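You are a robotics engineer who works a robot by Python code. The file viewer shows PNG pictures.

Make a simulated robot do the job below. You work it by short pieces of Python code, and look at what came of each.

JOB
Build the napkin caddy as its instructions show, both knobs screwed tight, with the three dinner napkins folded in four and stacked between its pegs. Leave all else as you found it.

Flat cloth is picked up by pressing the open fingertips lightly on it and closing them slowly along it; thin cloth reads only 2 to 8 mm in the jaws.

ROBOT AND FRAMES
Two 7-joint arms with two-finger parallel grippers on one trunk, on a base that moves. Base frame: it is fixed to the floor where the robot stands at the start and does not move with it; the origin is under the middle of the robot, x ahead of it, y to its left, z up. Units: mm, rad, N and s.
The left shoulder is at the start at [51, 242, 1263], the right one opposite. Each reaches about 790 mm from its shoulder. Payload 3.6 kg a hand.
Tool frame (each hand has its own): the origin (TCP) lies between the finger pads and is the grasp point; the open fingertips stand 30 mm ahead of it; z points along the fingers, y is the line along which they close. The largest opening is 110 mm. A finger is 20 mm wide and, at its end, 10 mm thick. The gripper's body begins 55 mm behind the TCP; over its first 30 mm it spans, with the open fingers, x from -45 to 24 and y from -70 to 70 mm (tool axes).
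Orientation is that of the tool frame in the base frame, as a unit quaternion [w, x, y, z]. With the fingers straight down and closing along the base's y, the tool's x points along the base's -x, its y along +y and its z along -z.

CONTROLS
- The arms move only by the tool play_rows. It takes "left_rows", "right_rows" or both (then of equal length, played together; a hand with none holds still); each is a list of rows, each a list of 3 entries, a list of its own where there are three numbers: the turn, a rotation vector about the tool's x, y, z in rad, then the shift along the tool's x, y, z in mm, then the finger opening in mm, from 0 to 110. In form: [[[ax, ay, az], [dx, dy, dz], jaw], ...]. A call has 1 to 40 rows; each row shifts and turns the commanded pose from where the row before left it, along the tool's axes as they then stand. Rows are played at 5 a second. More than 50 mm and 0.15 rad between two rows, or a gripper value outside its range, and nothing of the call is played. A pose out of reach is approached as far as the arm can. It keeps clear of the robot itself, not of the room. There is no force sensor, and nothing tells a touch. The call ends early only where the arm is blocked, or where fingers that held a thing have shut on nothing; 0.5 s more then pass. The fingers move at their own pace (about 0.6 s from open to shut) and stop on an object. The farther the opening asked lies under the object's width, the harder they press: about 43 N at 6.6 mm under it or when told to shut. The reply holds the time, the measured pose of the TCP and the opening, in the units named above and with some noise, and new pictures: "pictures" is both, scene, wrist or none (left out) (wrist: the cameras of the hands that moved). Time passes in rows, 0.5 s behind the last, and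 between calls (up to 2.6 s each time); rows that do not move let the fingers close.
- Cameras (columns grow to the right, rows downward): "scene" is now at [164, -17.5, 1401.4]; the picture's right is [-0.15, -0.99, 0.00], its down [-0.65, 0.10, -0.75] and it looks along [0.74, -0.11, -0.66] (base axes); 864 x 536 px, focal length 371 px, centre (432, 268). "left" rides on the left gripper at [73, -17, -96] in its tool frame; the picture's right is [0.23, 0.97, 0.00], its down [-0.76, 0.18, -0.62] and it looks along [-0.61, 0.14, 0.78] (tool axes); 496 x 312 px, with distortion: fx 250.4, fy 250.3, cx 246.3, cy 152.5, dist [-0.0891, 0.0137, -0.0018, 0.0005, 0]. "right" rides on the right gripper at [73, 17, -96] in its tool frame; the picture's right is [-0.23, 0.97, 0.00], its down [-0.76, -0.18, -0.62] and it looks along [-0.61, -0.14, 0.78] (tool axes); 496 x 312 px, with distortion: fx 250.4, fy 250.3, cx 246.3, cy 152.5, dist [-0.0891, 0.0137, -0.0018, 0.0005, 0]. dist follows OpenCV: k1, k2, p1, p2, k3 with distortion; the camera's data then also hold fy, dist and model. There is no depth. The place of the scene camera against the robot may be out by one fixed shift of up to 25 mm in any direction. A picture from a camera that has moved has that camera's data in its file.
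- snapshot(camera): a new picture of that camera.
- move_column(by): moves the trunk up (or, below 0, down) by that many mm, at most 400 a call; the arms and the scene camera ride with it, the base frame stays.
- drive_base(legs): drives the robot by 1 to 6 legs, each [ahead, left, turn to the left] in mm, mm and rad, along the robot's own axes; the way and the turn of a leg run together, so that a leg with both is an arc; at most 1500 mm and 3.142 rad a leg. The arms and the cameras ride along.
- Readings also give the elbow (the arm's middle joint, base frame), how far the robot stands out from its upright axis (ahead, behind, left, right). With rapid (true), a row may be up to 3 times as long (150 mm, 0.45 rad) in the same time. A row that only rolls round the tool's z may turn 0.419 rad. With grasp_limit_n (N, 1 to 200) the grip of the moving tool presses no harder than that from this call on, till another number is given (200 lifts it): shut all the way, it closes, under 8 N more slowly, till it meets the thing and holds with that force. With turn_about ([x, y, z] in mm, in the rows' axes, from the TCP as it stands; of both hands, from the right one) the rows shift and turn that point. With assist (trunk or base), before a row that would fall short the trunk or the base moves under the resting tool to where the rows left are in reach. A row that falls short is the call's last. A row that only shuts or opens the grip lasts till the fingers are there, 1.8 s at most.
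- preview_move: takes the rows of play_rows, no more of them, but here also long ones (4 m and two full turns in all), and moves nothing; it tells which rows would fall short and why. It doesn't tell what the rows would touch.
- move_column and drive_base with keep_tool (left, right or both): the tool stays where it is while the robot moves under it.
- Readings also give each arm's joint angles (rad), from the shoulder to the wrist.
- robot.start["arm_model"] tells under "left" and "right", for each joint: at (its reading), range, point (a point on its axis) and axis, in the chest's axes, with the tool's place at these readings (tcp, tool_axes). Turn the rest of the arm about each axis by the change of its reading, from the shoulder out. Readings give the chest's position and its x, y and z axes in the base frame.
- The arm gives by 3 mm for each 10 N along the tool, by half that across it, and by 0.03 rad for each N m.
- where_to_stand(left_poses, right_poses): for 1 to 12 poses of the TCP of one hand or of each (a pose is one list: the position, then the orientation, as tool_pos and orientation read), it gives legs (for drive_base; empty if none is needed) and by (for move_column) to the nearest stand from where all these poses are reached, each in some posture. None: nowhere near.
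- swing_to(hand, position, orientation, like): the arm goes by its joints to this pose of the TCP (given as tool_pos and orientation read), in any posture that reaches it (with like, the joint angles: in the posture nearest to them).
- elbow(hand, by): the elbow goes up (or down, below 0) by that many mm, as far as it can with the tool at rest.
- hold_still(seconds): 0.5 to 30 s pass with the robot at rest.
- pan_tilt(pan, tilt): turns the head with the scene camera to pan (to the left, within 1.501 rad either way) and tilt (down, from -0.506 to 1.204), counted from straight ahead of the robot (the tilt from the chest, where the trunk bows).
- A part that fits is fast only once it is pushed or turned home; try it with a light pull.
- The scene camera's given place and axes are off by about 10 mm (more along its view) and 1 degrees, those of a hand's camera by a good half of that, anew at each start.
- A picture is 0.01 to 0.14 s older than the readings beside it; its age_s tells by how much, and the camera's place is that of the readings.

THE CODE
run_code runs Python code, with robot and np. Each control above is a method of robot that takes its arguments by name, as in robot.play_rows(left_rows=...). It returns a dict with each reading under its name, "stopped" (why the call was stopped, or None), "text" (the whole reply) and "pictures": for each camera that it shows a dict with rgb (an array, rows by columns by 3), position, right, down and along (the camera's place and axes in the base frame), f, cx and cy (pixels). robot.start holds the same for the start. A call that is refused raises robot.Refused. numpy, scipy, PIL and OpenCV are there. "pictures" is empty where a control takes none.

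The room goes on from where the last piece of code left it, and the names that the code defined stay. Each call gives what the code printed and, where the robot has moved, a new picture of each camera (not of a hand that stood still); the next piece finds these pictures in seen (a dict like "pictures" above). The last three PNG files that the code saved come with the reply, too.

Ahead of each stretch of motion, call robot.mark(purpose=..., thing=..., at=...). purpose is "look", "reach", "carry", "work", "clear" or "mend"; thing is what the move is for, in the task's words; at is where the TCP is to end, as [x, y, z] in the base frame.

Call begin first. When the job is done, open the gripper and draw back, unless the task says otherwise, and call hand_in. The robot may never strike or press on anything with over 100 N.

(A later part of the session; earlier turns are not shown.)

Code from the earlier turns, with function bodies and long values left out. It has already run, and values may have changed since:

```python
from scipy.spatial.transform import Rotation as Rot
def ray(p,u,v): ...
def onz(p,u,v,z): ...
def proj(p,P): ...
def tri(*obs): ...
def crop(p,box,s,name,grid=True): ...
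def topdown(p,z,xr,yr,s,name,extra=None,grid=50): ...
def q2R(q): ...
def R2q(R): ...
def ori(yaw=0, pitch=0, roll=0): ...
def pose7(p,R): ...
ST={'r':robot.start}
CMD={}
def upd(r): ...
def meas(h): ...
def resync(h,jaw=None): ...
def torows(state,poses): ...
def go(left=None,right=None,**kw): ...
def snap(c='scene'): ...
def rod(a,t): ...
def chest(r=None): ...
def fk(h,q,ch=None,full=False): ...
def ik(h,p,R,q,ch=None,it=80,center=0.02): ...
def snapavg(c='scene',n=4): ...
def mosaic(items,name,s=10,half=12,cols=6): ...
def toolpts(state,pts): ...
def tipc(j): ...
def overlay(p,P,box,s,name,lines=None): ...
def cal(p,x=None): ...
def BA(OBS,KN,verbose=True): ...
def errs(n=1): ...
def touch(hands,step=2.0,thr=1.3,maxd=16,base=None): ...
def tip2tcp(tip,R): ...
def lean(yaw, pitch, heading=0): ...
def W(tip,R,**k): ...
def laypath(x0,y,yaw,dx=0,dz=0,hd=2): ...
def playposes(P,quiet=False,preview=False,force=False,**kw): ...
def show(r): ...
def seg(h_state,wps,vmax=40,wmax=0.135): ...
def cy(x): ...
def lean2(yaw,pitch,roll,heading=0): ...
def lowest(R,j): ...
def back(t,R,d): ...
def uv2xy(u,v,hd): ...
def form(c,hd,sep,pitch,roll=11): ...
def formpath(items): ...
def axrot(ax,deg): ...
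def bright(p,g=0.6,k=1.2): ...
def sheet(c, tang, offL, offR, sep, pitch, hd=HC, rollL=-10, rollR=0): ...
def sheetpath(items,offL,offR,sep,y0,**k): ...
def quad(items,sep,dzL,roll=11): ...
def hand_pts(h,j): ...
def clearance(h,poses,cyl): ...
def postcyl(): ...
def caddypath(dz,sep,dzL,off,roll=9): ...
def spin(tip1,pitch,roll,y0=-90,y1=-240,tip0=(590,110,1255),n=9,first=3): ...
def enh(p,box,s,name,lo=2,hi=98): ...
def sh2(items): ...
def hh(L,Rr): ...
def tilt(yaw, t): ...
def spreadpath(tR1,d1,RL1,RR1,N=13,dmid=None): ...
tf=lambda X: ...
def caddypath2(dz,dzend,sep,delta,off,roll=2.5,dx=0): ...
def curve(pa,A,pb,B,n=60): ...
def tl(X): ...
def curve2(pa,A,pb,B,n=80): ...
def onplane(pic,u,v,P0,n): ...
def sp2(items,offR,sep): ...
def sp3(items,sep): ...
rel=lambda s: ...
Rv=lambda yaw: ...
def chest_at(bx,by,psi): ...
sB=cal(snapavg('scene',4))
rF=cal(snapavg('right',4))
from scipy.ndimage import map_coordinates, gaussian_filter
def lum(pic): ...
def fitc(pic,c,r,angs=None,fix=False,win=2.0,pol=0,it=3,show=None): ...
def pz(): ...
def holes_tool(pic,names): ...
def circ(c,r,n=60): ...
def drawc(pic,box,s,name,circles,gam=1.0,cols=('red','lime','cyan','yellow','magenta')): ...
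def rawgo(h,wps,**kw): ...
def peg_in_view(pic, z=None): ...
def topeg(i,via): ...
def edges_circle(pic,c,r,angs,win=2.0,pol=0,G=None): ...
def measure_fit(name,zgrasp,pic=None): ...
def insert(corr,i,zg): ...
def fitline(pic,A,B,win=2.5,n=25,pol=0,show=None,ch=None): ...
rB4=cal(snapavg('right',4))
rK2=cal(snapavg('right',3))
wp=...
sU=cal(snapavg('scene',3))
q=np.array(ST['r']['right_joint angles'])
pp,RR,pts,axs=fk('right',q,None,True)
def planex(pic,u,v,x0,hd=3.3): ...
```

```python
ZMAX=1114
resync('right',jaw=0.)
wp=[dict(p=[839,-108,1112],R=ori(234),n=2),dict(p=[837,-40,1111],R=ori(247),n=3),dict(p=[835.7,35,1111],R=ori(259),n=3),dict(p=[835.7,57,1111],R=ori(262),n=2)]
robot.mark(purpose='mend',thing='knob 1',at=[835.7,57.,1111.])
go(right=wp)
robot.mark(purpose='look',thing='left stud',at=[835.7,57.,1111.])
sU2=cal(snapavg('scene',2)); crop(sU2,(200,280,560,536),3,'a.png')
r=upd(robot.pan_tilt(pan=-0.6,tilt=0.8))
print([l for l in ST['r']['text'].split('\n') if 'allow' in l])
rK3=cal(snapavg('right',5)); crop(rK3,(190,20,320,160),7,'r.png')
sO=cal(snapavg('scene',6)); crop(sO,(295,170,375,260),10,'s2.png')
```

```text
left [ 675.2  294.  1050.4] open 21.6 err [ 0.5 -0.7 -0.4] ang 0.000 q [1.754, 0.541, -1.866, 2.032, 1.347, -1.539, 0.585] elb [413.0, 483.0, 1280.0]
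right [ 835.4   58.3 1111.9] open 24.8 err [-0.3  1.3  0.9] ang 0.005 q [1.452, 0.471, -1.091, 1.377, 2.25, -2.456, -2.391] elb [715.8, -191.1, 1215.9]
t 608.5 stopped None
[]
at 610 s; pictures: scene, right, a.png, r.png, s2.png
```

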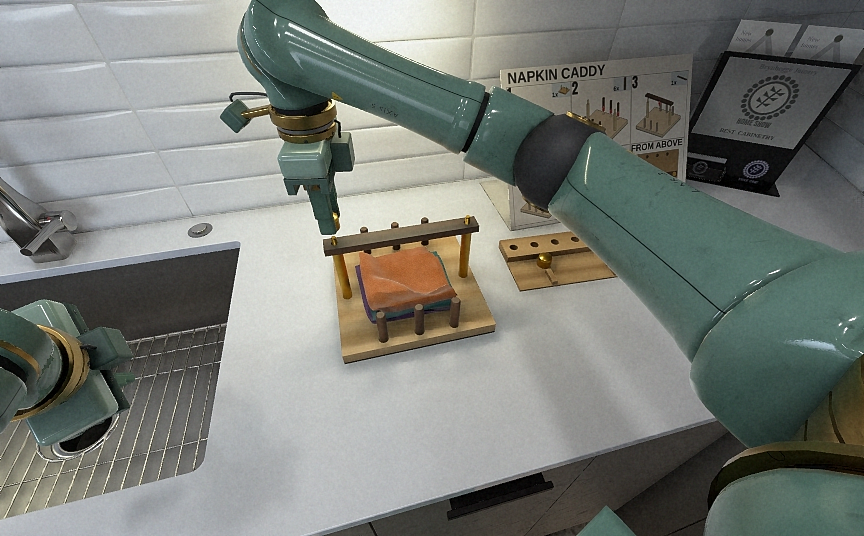

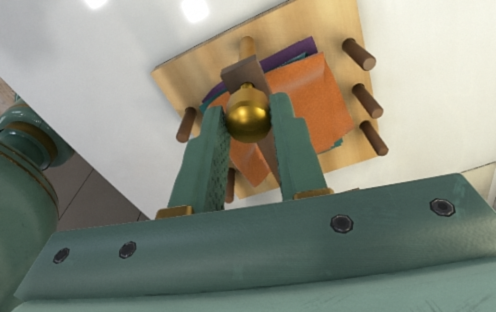

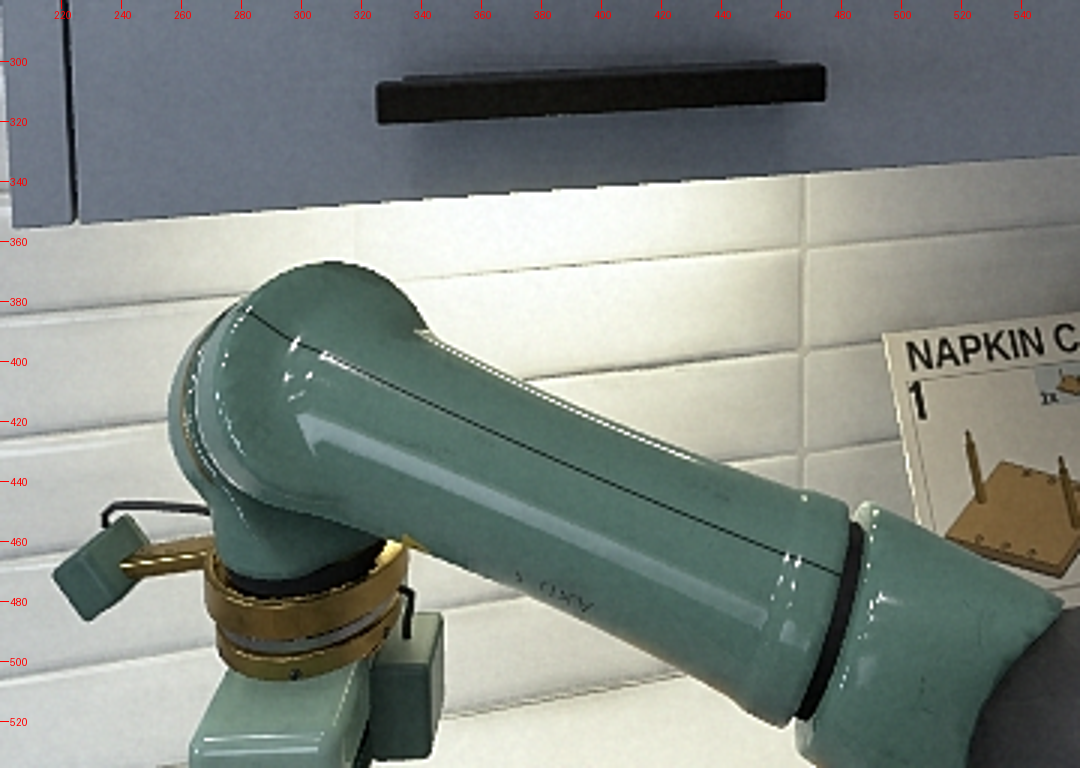

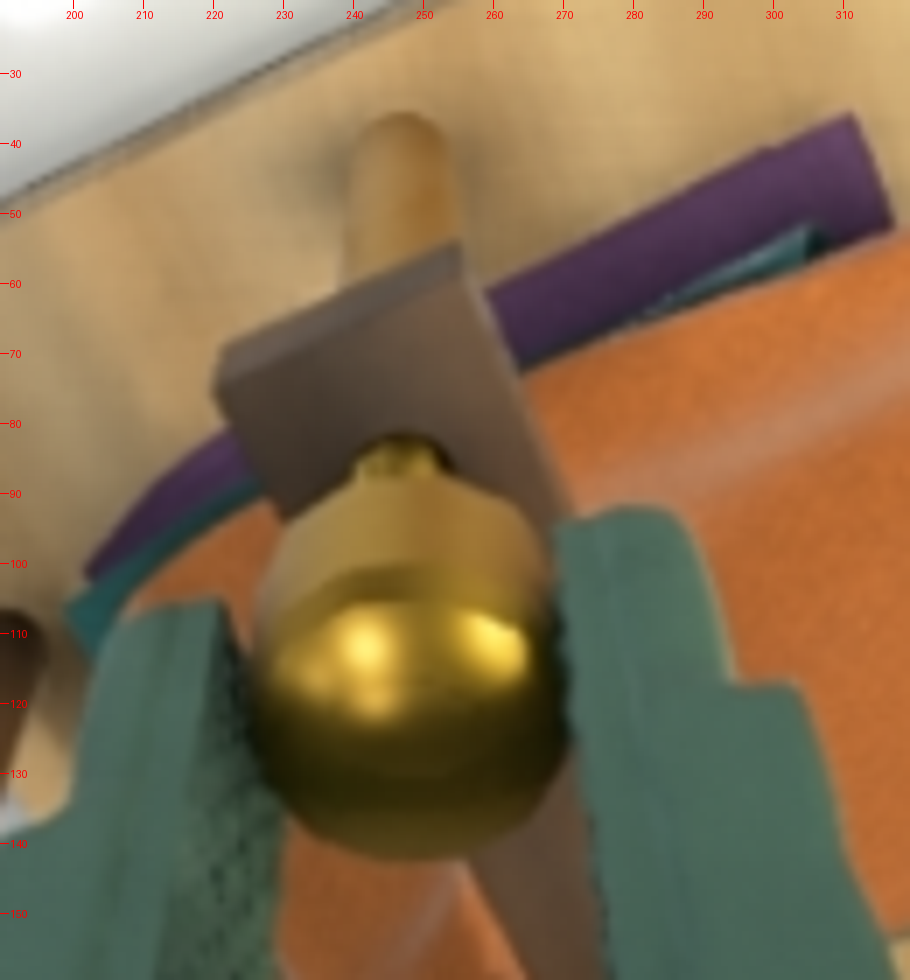

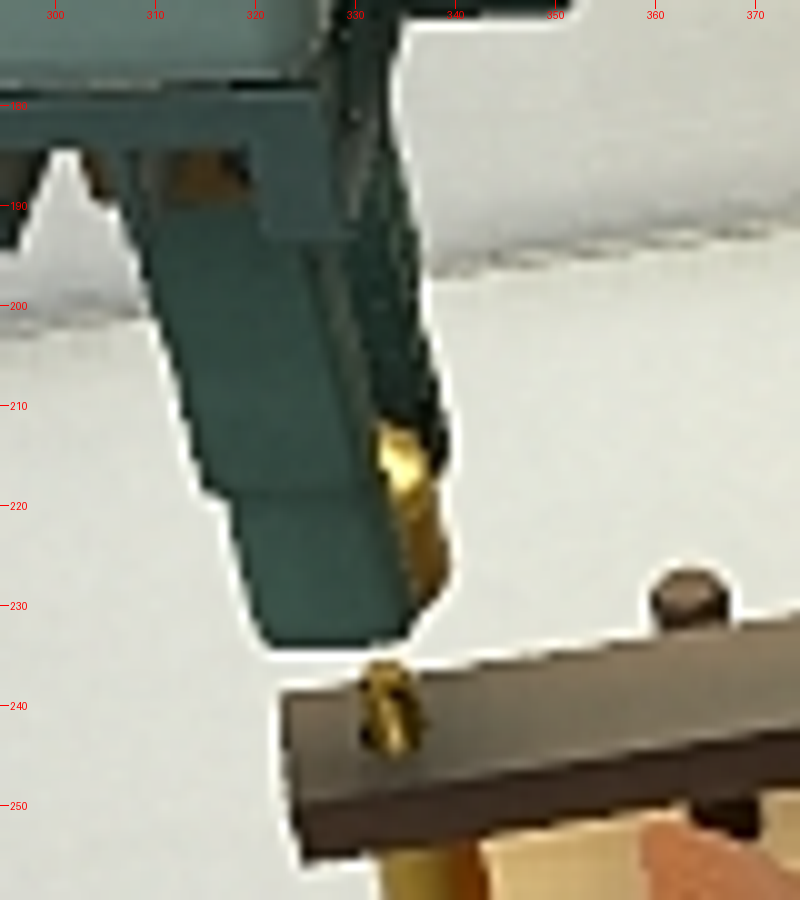

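```python
st=rK3['state']['right']; sh=[]
def tl3(X,st): return st[1].inv().apply(np.array(X)-st[0]).round(2)
az=np.degrees(np.arctan2(*st[1].apply([1,0,0])[1::-1])); print('az',az,st[0])
rgbf=rK3['rgb'].astype(float)
hole=fitc(rK3,onz(rK3,247,88,1046.6),4.8,az+np.arange(-64,77,8),fix=True,win=1.5,pol=1,show=sh); print('bar hole',hole,tl3(hole[0],st))
foot=fitc(rK3,onz(rK3,246.7,43,932),7.5,az+np.arange(-64,65,8),fix=True,win=2.5,pol=1,show=sh); print('post foot',foot,tl3(foot[0],st))
e=fitline(rK3,onz(rK3,222,73.5,1046.6),onz(rK3,254,59.5,1046.6),win=1.2,show=sh); print('end',e)
e1=fitline(rK3,onz(rK3,221,77,1046.6),onz(rK3,229,92,1046.6),win=1.5,show=sh); e2=fitline(rK3,onz(rK3,257,62,1046.6),onz(rK3,270,90,1046.6),win=1.5,show=sh); print(e1,e2)
for zt in(38,40,42):
    c0=toolpts(st,[(-1.5,0,zt)])[0]
    k=fitc(rK3,c0,12.8,az+np.r_[np.arange(-60,-20,4),np.arange(36,70,4)],fix=True,win=1.5,pol=-1,show=sh if zt==40 else None); print('knob bottom',zt,k,tl3(k[0],st))
for zt in(18,20,22):
    c0=toolpts(st,[(-1.5,0,zt)])[0]
    k=fitc(rK3,c0,12.5,az+180+np.arange(-50,40,5),fix=True,win=2.5,pol=0,show=sh if zt==20 else None); print('knob top',zt,k,tl3(k[0],st))
overlay(rK3,np.vstack(sh),(205,28,295,150),8,'r.png')
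```

```text
az 81.88632157174439 [ 835.4   58.  1111.9]
bar hole (array([ 832.75,   58.32, 1046.6 ]), 4.8, 0.52) [ 0.21 -2.78 65.3 ]
post foot (array([831.21,  57.42, 932.  ]), 7.5, 0.57) [ -0.42  -4.37 179.9 ]
end (array([ 821.07,   73.35, 1046.6 ]), array([ 843.72,   74.21, 1046.6 ]), 2.18, 0.1)
(array([ 818.85,   71.48, 1046.6 ]), array([ 819.65,   59.74, 1046.6 ]), -86.08, 0.09) (array([ 846.13,   72.4 , 1046.6 ]), array([ 846.69,   51.09, 1046.6 ]), -88.5, 0.13)
knob bottom 38 (array([ 833.51,   57.68, 1073.91]), 12.8, 0.36) [-0.43 -1.89 37.99]
knob bottom 40 (array([ 833.08,   57.  , 1071.91]), 12.8, 0.21) [-1.15 -2.22 39.99]
knob bottom 42 (array([ 832.74,   56.25, 1069.91]), 12.8, 0.22) [-1.93 -2.46 41.99]
knob top 18 (array([ 833.88,   59.4 , 1093.91]), 12.5, 0.29) [ 1.25 -1.73 17.98]
knob top 20 (array([ 833.35,   57.99, 1091.91]), 12.5, 0.27) [-0.22 -2.06 19.99]
knob top 22 (array([ 832.83,   56.58, 1089.91]), 12.5, 0.24) [-1.68 -2.38 21.99]
at 610 s; pictures: r.png
```

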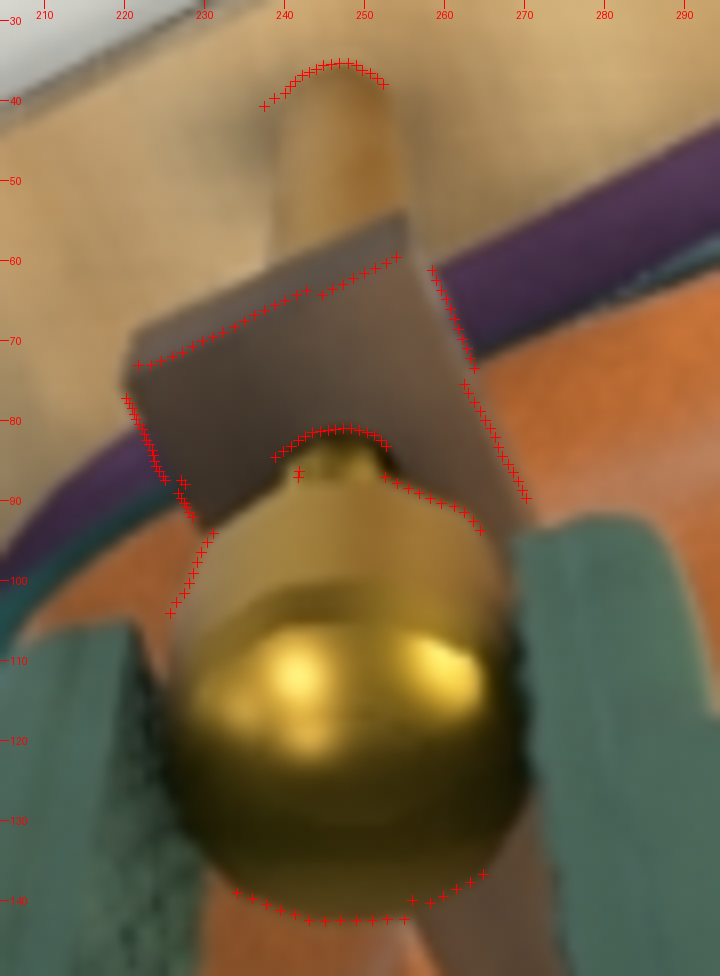

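```python
for nm,p_ in [('rK3',rK3),('rK2',rK2),('rF',rF),('rB4',rB4)]:
    s_=p_['state']['right']; print(nm,tl3(p_['position'],s_),s_[1].inv().apply(p_['along']).round(4),proj(p_,toolpts(s_,[(0,0,20),(0,0,40)])).ravel())
print(ST['r']['text'])
r_=robot.snapshot(camera='right'); print(r_['text']); print(r_['pictures']['right']['position'])
```

```text
rK3 [ 69.05  14.59 -93.23] [-0.61 -0.15  0.78] [251.59 122.69 251.38 104.76]
rK2 [ 68.26  14.48 -92.9 ] [-0.61 -0.15  0.78] [251.22 120.78 251.   102.86]
rF [ 69.22  16.03 -93.12] [-0.61 -0.15  0.78] [248.69 123.81 248.71 105.82]
rB4 [ 68.    15.42 -93.16] [-0.61 -0.15  0.78] [248.54 121.18 248.48 103.32]
time_s: 609.9
left_tool_pos: [675.2, 293.9, 1050.4]
left_orientation: [0.179, 0.501, 0.811, 0.243]
left_opening: 21.6
left_joint angles: [1.754, 0.541, -1.866, 2.032, 1.347, -1.539, 0.585]
left_elbow: [413.0, 483.0, 1280.0]
right_tool_pos: [835.4, 58.0, 1111.9]
right_orientation: [0.002, 0.755, 0.655, -0.001]
right_opening: 24.8
right_joint angles: [1.452, 0.473, -1.091, 1.377, 2.25, -2.456, -2.391]
right_elbow: [716.0, -191.0, 1215.1]
trunk travel left (down, up): [-378.0, 386.0]
robot x, y, heading: [261.3, 4.7, 0.413]
stands out: [630.0, 320.0, 450.0, 440.0]
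chest position: [291.2, 15.0, 1263.3]
chest axes: [[0.9111, 0.4025, -0.0882], [-0.4041, 0.9147, 0.0], [0.0807, 0.0356, 0.9961]]
head pan, tilt: [-0.599, 0.798]
taken
[ 861.9  128.3 1206.5]
at 610 s; pictures: none, as the robot has not moved
```

```python
def edge_row(pic,v,u0,u1,pol=0):
    G=lum(pic); u=np.linspace(u0,u1,61); g=np.gradient(map_coordinates(G,[np.full(61,v),u],order=3)); g=np.abs(g) if pol==0 else g*pol
    i=np.argmax(g); w=np.clip(g-.5*g[i],0,None); m=np.abs(u-u[i])<1.6; return (w*u*m).sum()/(w*m).sum()
def lat(pic,u,v,D):
    o,d=ray(pic,u,v); return np.arctan2(d[1],d[0])*D
D=np.linalg.norm(np.array([835,57])-sO['position'][:2]); print(D)
kr=[(edge_row(sO,v,337,342,1),v) for v in(223,224,225,226,227)]; print(kr); ky=np.mean([lat(sO,u,v,D) for u,v in kr])+12.8
sl=[(edge_row(sO,v,328,333,-1),v) for v in(236.5,237,237.5)]; sr=[(edge_row(sO,v,333,338,1),v) for v in(236.5,237,237.5)]; print(sl,sr)
sy=np.mean([lat(sO,u,v,D) for u,v in sl+sr]); 
pl=[(edge_row(sO,v,330+(v-256)*.225,336+(v-256)*.225,-1),v) for v in range(257,290,3)]; pr=[(edge_row(sO,v,340+(v-256)*.2,346+(v-256)*.2,1),v) for v in range(257,290,3)]
print('post',[round((lat(sO,*a,D)+lat(sO,*b,D))/2,2) for a,b in zip(pl,pr)],[round((lat(sO,*a,D)-lat(sO,*b,D)),2) for a,b in zip(pl,pr)])
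fl=[(edge_row(sO,v,316+(v-222)*.27,321+(v-222)*.27,-1),v) for v in(222,225,228)]
print('knob',ky,'stud',sy,'finger left edge',[lat(sO,*a,D) for a in fl])
```

```text
426.428403323029
[(np.float64(339.23024093296044), 223), (np.float64(339.4672193001238), 224), (np.float64(339.472564943028), 225), (np.float64(339.51307105074375), 226), (np.float64(339.4701710423551), 227)]
[(np.float64(330.8892350014637), 236.5), (np.float64(330.5467321117608), 237), (np.float64(330.42021352522823), 237.5)] [(np.float64(335.2817848168024), 236.5), (np.float64(335.48795382129464), 237), (np.float64(335.5146802681893), 237.5)]
post [np.float64(62.65), np.float64(63.08), np.float64(63.84), np.float64(63.6), np.float64(64.19), np.float64(64.83), np.float64(62.61), np.float64(62.58), np.float64(63.16), np.float64(62.81), np.float64(62.34)] [np.float64(15.43), np.float64(16.01), np.float64(16.95), np.float64(17.15), np.float64(18.45), np.float64(18.71), np.float64(14.89), np.float64(15.37), np.float64(14.94), np.float64(15.1), np.float64(14.29)]
knob 63.28176723842485 stud 62.72473341721004 finger left edge [np.float64(77.76109913454329), np.float64(77.97168408185838), np.float64(78.41815152814893)]
at 610 s; pictures: none, as the robot has not moved
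```

```python
robot.mark(purpose='carry',thing='knob 1',at=[835.,58.3,1095.])
go(right=[dict(d=[-0.4,0.4,-9],R=ori(270),n=2),dict(d=[0,0,-8],n=3)],quiet=True); print(pz())
if errs()['right'][2]<2.5:
    go(right=[dict(d=[0,0,-3],n=1)],quiet=True); print(pz())
print([l for l in ST['r']['text'].split('\n') if 'allow' in l or 'right_joint' in l])
rK4=cal(snapavg('right',4)); crop(rK4,(205,28,295,150),8,'r.png')
sP=cal(snapavg('scene',4)); crop(sP,(305,200,365,265),13,'s2.png')
```

```text
cmd z 1094.0 meas [ 834.8   57.8 1096.5] err [-0.5  0.4  2.5] jaw 24.8
['right_joint angles: [1.393, 0.461, -1.044, 1.382, 2.203, -2.468, -2.532]', "right joints allow a turn about the tool's z of: [6.283, -0.698]"]
at 611 s; pictures: scene, right, r.png, s2.png
```

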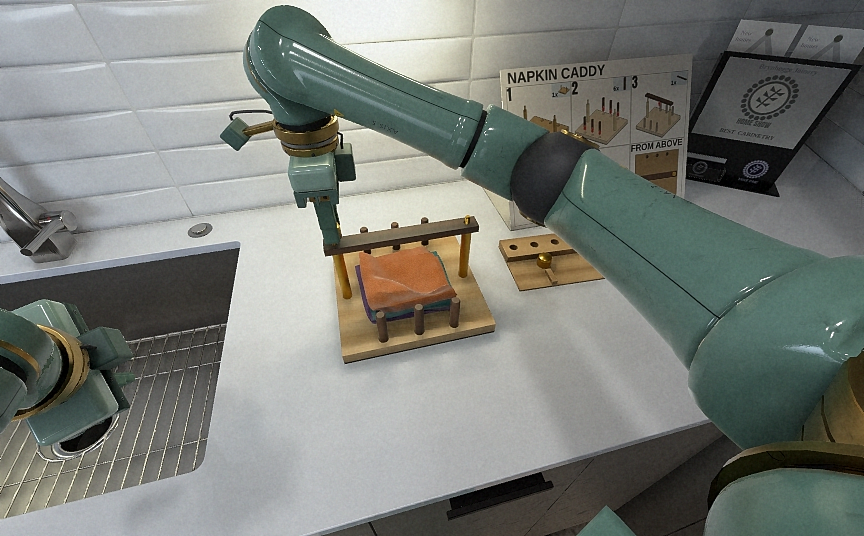

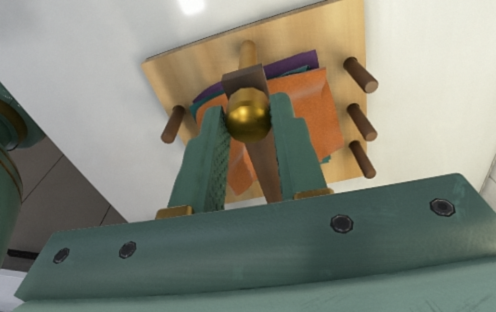

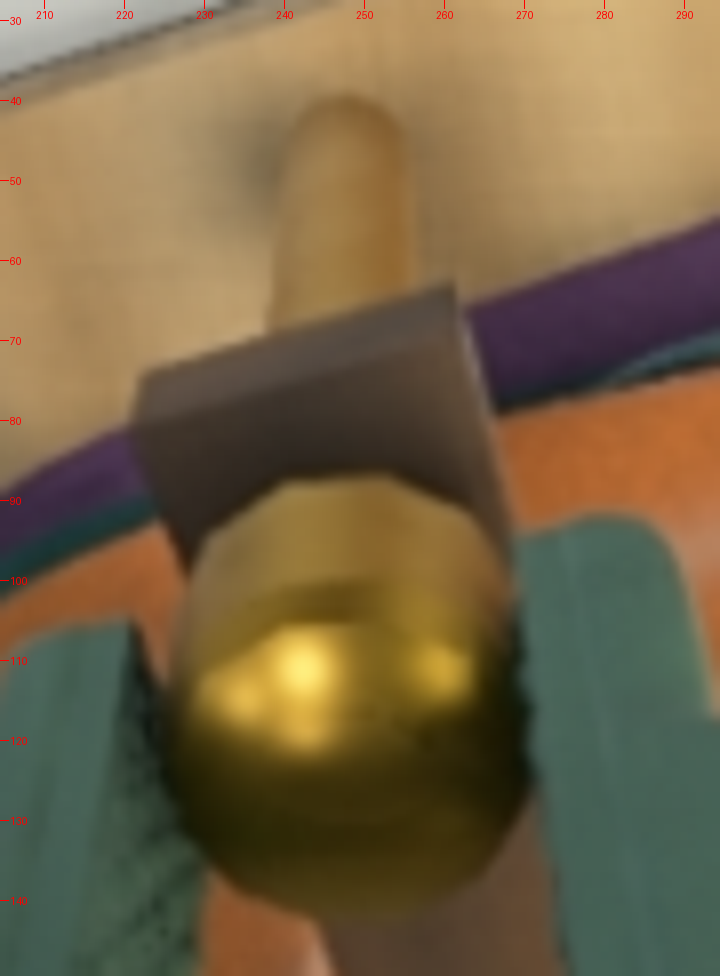

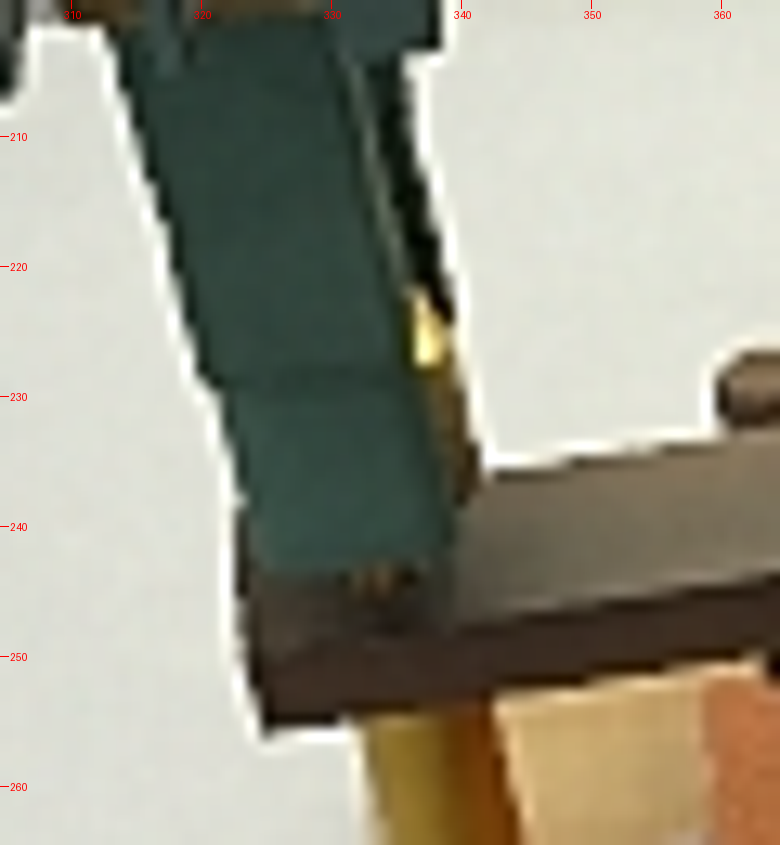

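```python
def yaw_of(R): return np.degrees(np.arctan2(*R.apply([-1,0,0])[1::-1]))
def rollw(a,step=0.39,j=None):
    n=int(np.ceil(abs(a)/step)); R=CMD['right'][1]
    return [dict(R=R*Rot.from_rotvec([0,0,a*(i+1)/n]),n=1,wl=0.418,**({} if j is None else dict(j=j))) for i in range(n)]
def pk():
    p,R,j=meas('right'); e=(CMD['right'][1].inv()*R).as_rotvec()
    return f"cmd z {CMD['right'][0][2]:.1f} meas {p} err {errs()['right']} rot err {(e*1000).round(1)} jaw {j} q7 {ST['r']['right_joint angles'][6]} yaw {yaw_of(R):.1f}"
print(pk())
robot.mark(purpose='work',thing='knob 1',at=[835.,58.,1093.])
go(right=[dict(d=[0,0,-1],n=1)]+rollw(2.7,0.3),quiet=True); print(pk())
rK5=cal(snapavg('right',4)); crop(rK5,(205,28,295,150),8,'r.png')
sP=cal(snapavg('scene',4)); crop(sP,(305,200,365,265),13,'s2.png')
```

```text
cmd z 1094.0 meas [ 834.8   57.8 1096.5] err [-0.5  0.4  2.5] rot err [-0.  -2.8  5.7] jaw 24.8 q7 -2.532 yaw -90.3
cmd z 1093.0 meas [ 833.4   59.4 1093.4] err [-1.9  2.   0.4] rot err [2.1 3.4 2.4] jaw 24.8 q7 -0.106 yaw 115.2
at 614 s; pictures: scene, right, r.png, s2.png
```

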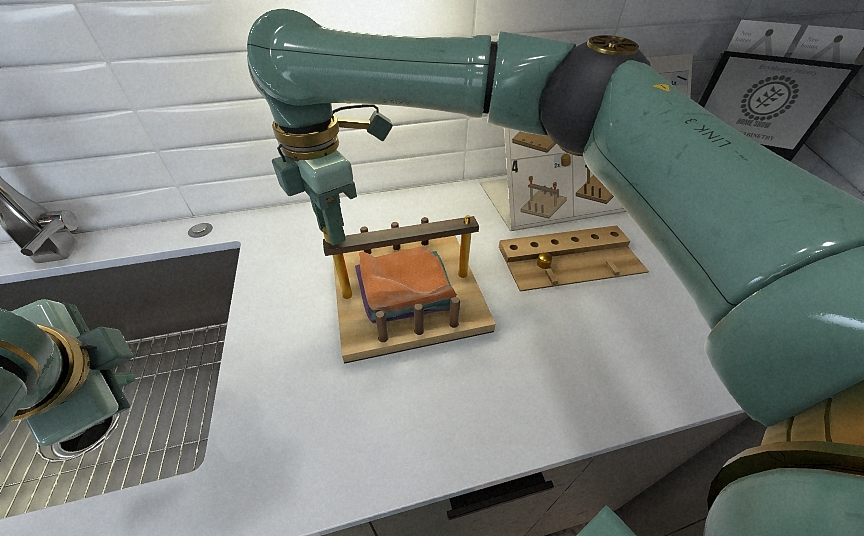

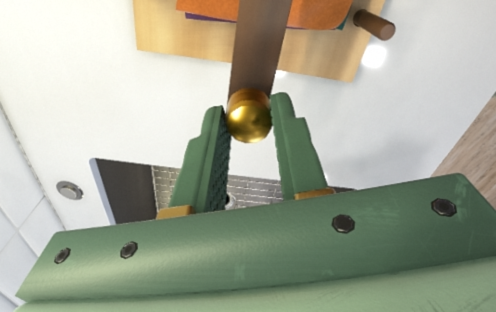

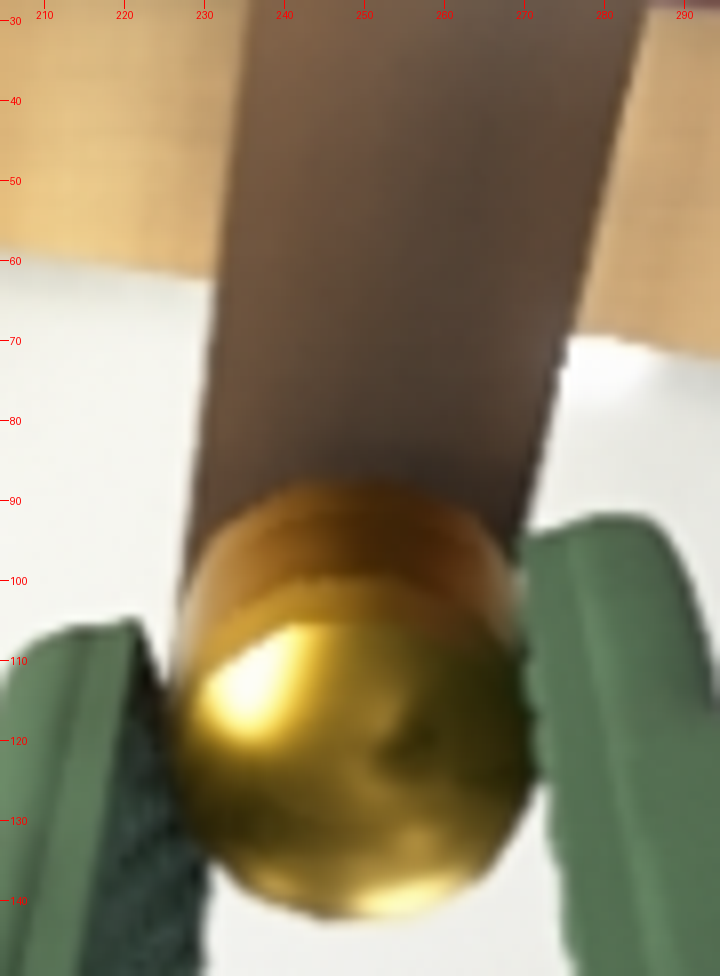

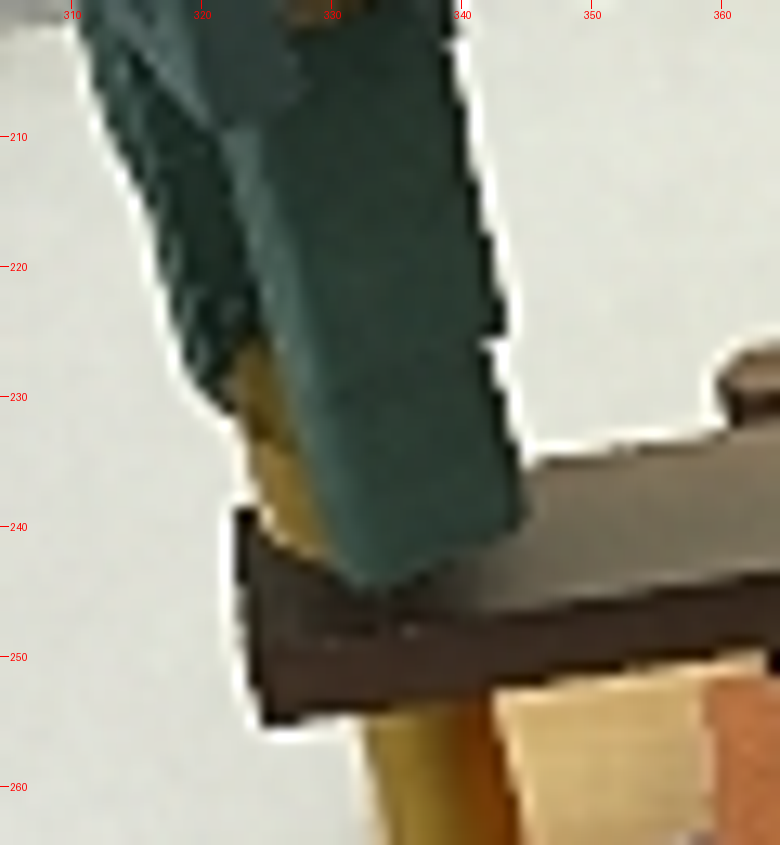

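```python
print([l for l in ST['r']['text'].split('\n') if 'allow' in l or 'right_joint' in l or 'right_elbow' in l])
go(right=[dict(d=[0,0,-3],n=1)],quiet=True); print(pk())
go(right=rollw(1.5,0.38),quiet=True); print(pk())
print([l for l in ST['r']['text'].split('\n') if 'allow' in l or 'right_joint' in l or 'right_elbow' in l])
rK5=cal(snapavg('right',4)); crop(rK5,(205,48,295,150),8,'r.png')
sP=cal(snapavg('scene',4)); crop(sP,(305,200,365,265),13,'s2.png')
```

```text
['right_joint angles: [1.709, 0.538, -1.58, 1.391, 2.239, -1.946, -0.106]', 'right_elbow: [719.0, -207.0, 1276.1]', "right joints allow a turn about the tool's z of: [3.665, -3.316]"]
cmd z 1090.0 meas [ 833.6   59.5 1090.9] err [-1.7  2.1  0.9] rot err [2.1 3.4 2.4] jaw 24.8 q7 -0.108 yaw 115.2
cmd z 1090.0 meas [ 834.4   58.9 1090.8] err [-0.9  1.5  0.8] rot err [0.9 4.4 3. ] jaw 24.8 q7 1.264 yaw 29.2
['right_joint angles: [1.871, 0.515, -1.854, 1.384, 2.318, -1.728, 1.264]', 'right_elbow: [714.9, -203.0, 1314.0]', "right joints allow a turn about the tool's z of: [2.094, -4.887]"]
at 616 s; pictures: scene, right, r.png, s2.png
```

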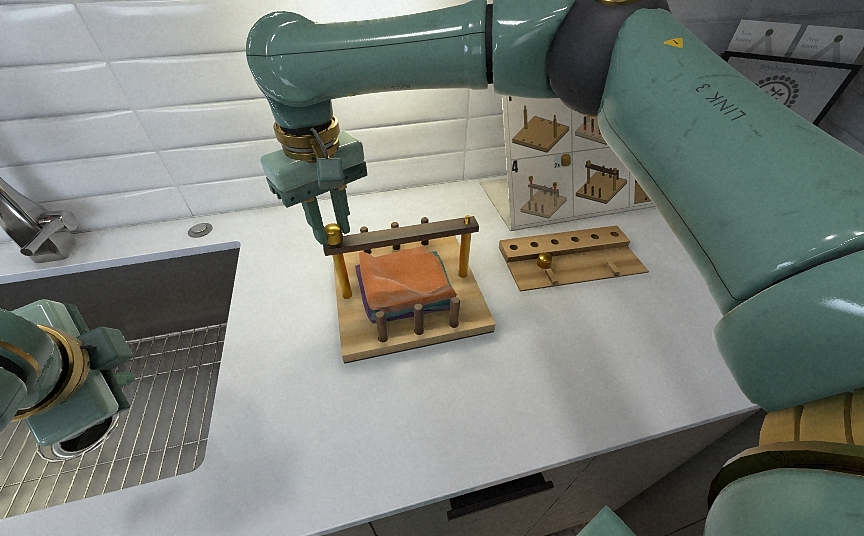

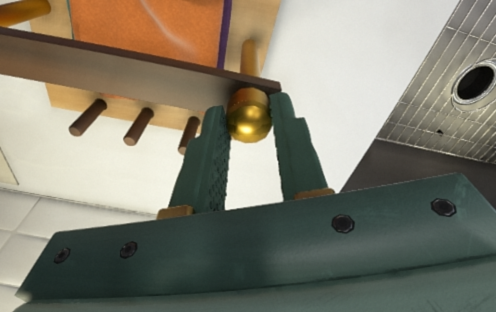

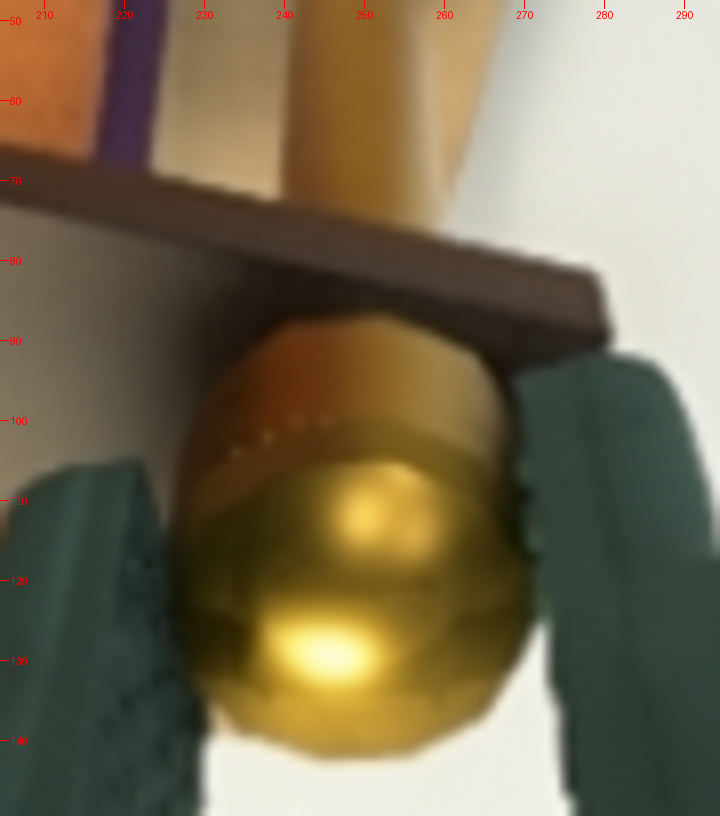

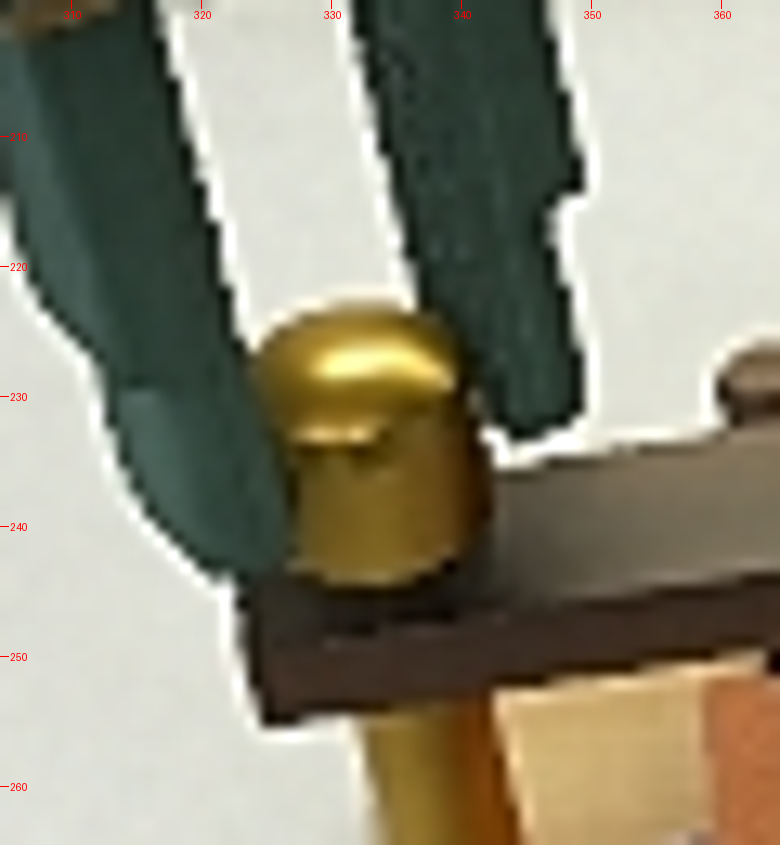

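```python
go(right=[dict(d=[-0.3,0.5,-2.5],n=1)],quiet=True); print(pk())
go(right=rollw(1.5,0.38),quiet=True); print(pk())
print([l for l in ST['r']['text'].split('\n') if 'allow' in l or 'right_joint' in l or 'right_elbow' in l])
rK5=cal(snapavg('right',4)); crop(rK5,(205,48,295,150),8,'r.png')
sP=cal(snapavg('scene',4)); crop(sP,(305,200,365,265),13,'s2.png')
```

```text
cmd z 1087.5 meas [ 834.4   59.3 1088.7] err [-0.6  1.4  1.2] rot err [ 3.9  1.  -1.3] jaw 24.8 q7 1.262 yaw 29.4
cmd z 1087.5 meas [ 833.4   58.1 1088.2] err [-1.6  0.2  0.7] rot err [ 1.5 -9.9  5. ] jaw 24.8 q7 2.625 yaw -56.9
['right_joint angles: [2.039, 0.443, -2.149, 1.389, 2.431, -1.504, 2.625]', 'right_elbow: [705.1, -187.7, 1354.8]', "right joints allow a turn about the tool's z of: [0.524, -6.283]"]
at 617 s; pictures: scene, right, r.png, s2.png
```

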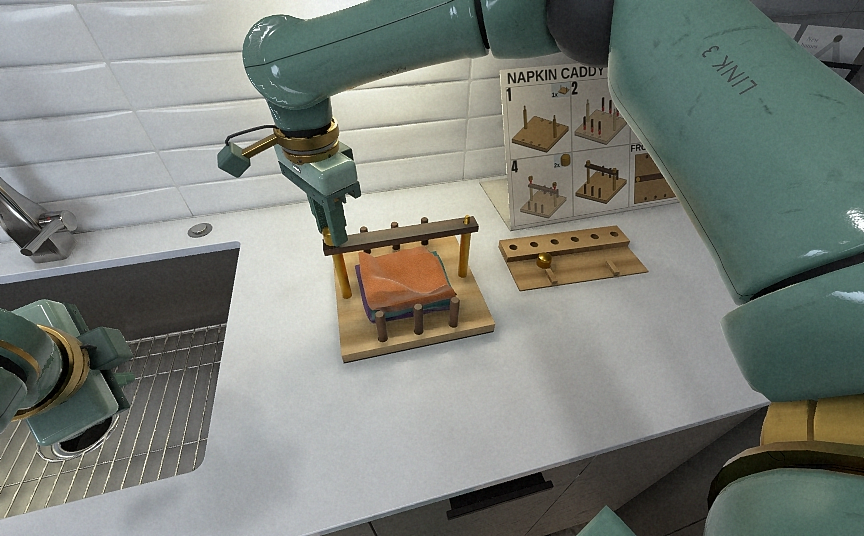

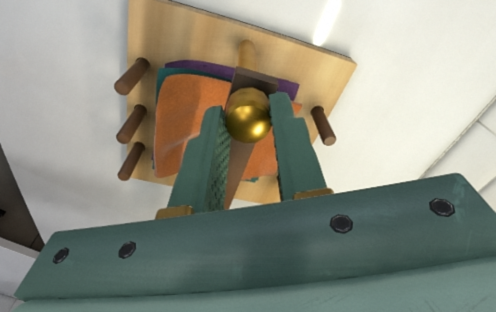

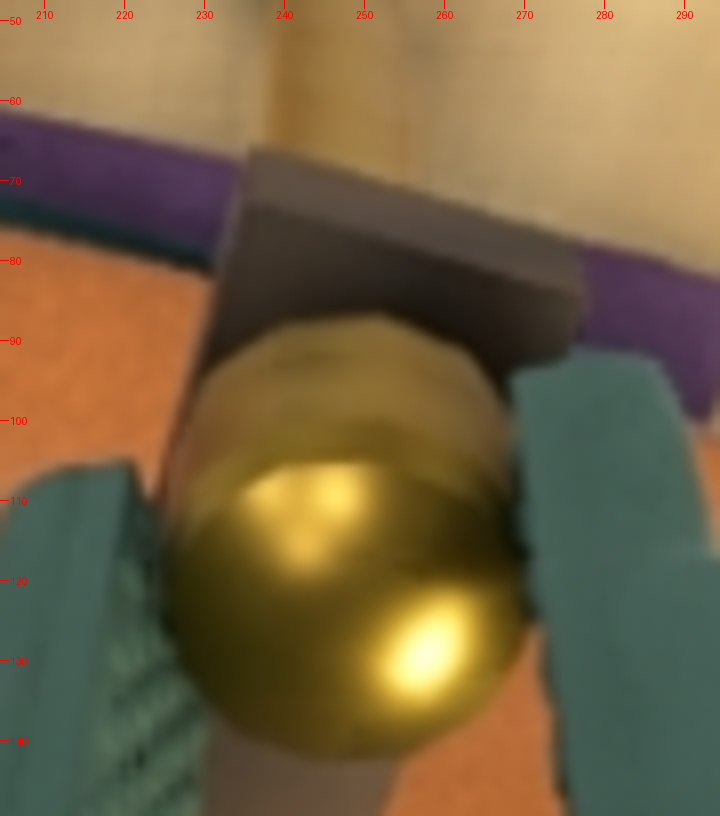

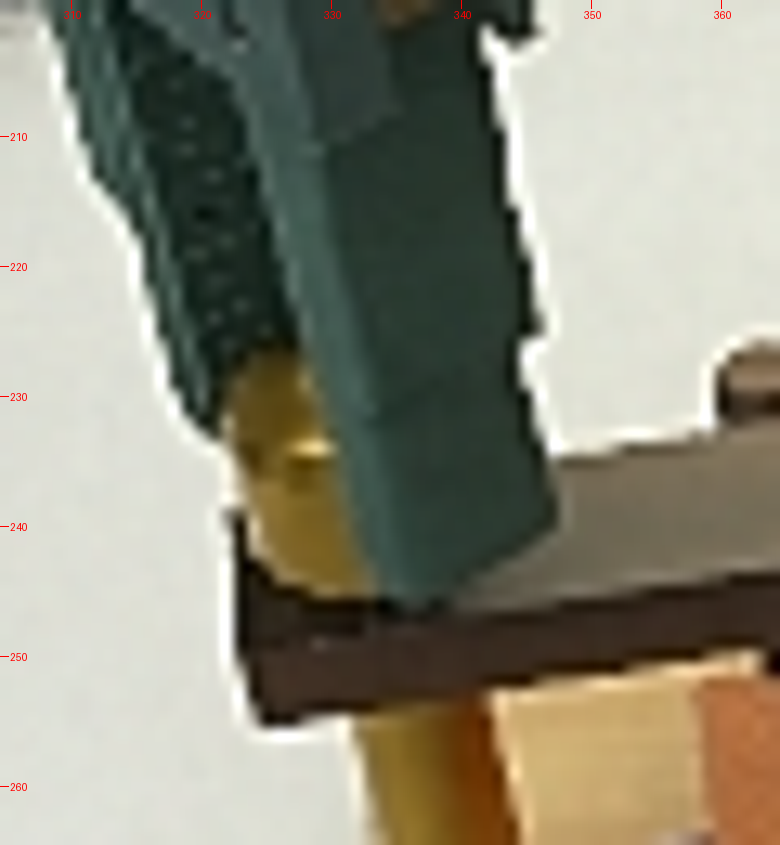

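```python
go(right=[dict(d=[0,0,-3.5],n=1)],quiet=True); print(pk())
if errs()['right'][2]<2.6:
    go(right=[dict(d=[0,0,-2.5],n=1)],quiet=True); print(pk())
rK5=cal(snapavg('right',4)); crop(rK5,(205,48,295,150),8,'r.png')
sP=cal(snapavg('scene',4)); crop(sP,(305,200,365,265),13,'s2.png')
```

```text
cmd z 1084.0 meas [ 833.7   58.2 1086.5] err [-1.3  0.3  2.5] rot err [ 1.6 -5.4 11.2] jaw 25.1 q7 2.627 yaw -57.2
cmd z 1081.5 meas [ 833.7   58.1 1086.5] err [-1.3  0.2  5. ] rot err [-0.1 -4.5 11.2] jaw 24.8 q7 2.627 yaw -57.2
at 618 s; pictures: scene, r.png, s2.png
```

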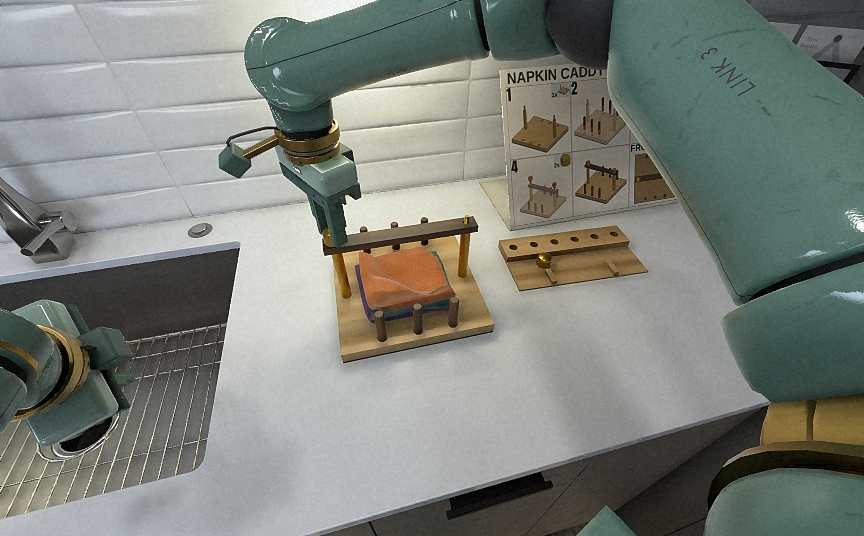

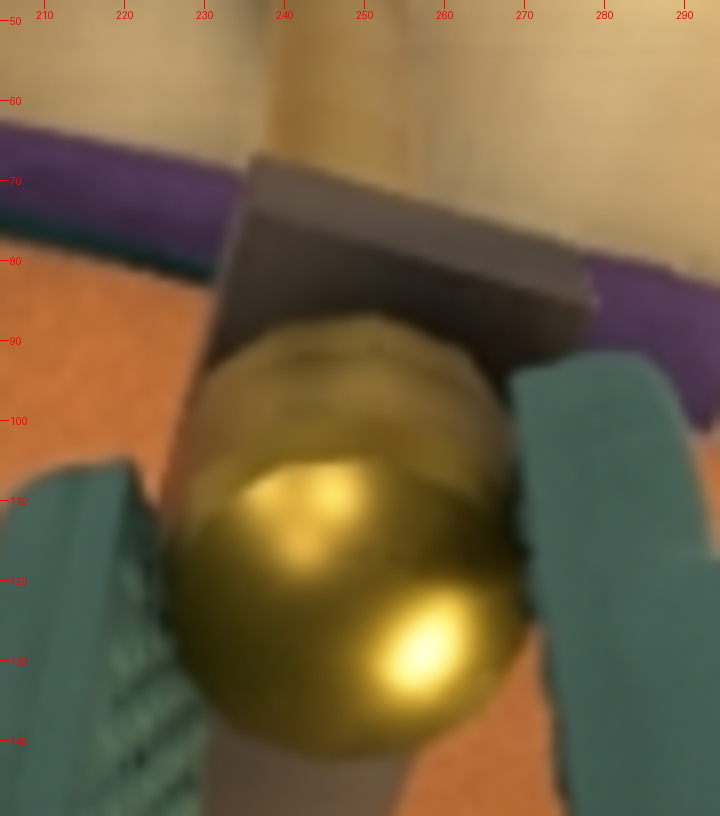

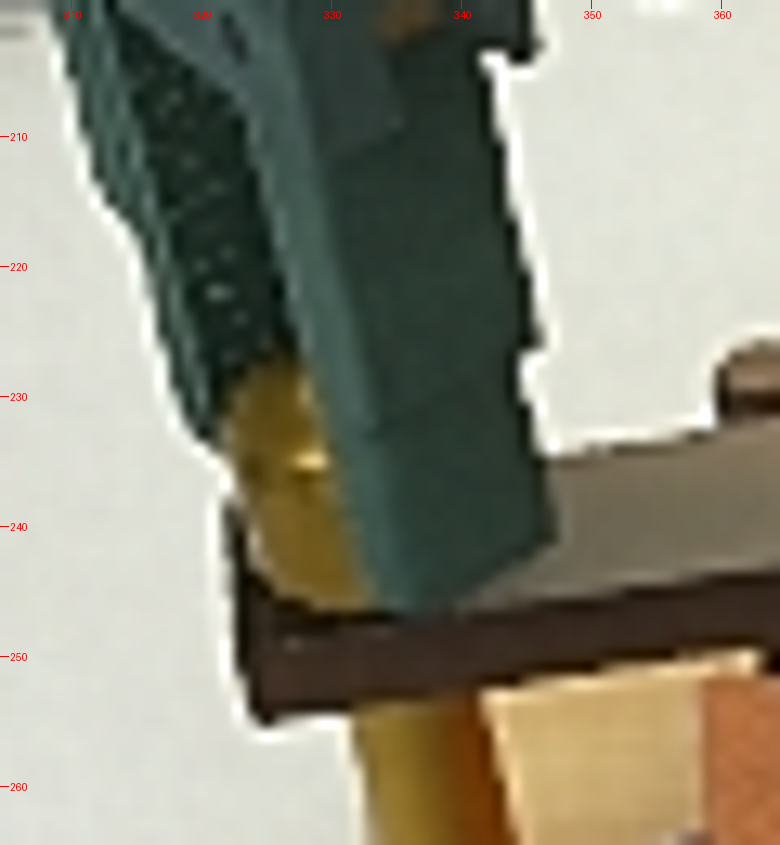

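```python
def caddy_pose(pic=None):
    pic=cal(snapavg('scene',3)) if pic is None else pic
    e=fitline(pic,CAD['A'],CAD['B'],win=7,n=21); CAD['A'],CAD['B']=e[0],e[1]; return e
CAD={'A':onz(sP,350,358,909.5),'B':onz(sP,488,332,909.5)}
print(caddy_pose(sP))
zt=meas('right')[0][2]
robot.mark(purpose='work',thing='knob 1',at=[834.,58.5,float(zt)])
go(right=[dict(p=[834.8,58.4,zt],n=1),dict(j=36,n=1)],quiet=True)
go(right=rollw(-5.55,0.41),quiet=True); print(pk())
rK5=cal(snapavg('right',3)); crop(rK5,(205,48,295,150),8,'a.png')
go(right=[dict(j=0,n=1),dict(d=[0,0,-2],n=1)],quiet=True); print(pk())
for i in range(2):
    go(right=rollw(1.4,0.35),quiet=True); print(pk(),caddy_pose())
    e=(CMD['right'][1].inv()*meas('right')[1]).as_rotvec()[2]
    if e<-0.008: break
rK5=cal(snapavg('right',4)); crop(rK5,(205,48,295,150),8,'r.png')
sP=cal(snapavg('scene',4)); crop(sP,(305,200,365,265),13,'s2.png')
```

```text
(array([721.86,  57.92, 909.5 ]), array([ 733.23, -157.73,  909.5 ]), -86.98, 0.12)
cmd z 1086.5 meas [ 835.1   58.7 1087. ] err [0.3 0.3 0.5] rot err [-0.  -0.   0.1] jaw 35.9 q7 -2.428 yaw -98.6
cmd z 1084.5 meas [ 834.7   59.2 1087.7] err [-0.1  0.8  3.2] rot err [-7.2 -0.9  0.1] jaw 25.1 q7 -2.426 yaw -98.6
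cmd z 1084.5 meas [ 834.    59.6 1087.1] err [-0.8  1.2  2.6] rot err [-6.1  5.9  0.8] jaw 25.1 q7 -1.162 yaw -178.9 (array([721.55,  57.9 , 909.5 ]), array([ 733.09, -157.74,  909.5 ]), -86.94, 0.1)
cmd z 1084.5 meas [ 833.7   59.6 1086.2] err [-1.1  1.2  1.7] rot err [-0.3  2.8  4.6] jaw 25.1 q7 0.127 yaw 100.7 (array([721.49,  57.9 , 909.5 ]), array([ 732.99, -157.75,  909.5 ]), -86.95, 0.16)
at 626 s; pictures: scene, right, a.png, r.png, s2.png
```

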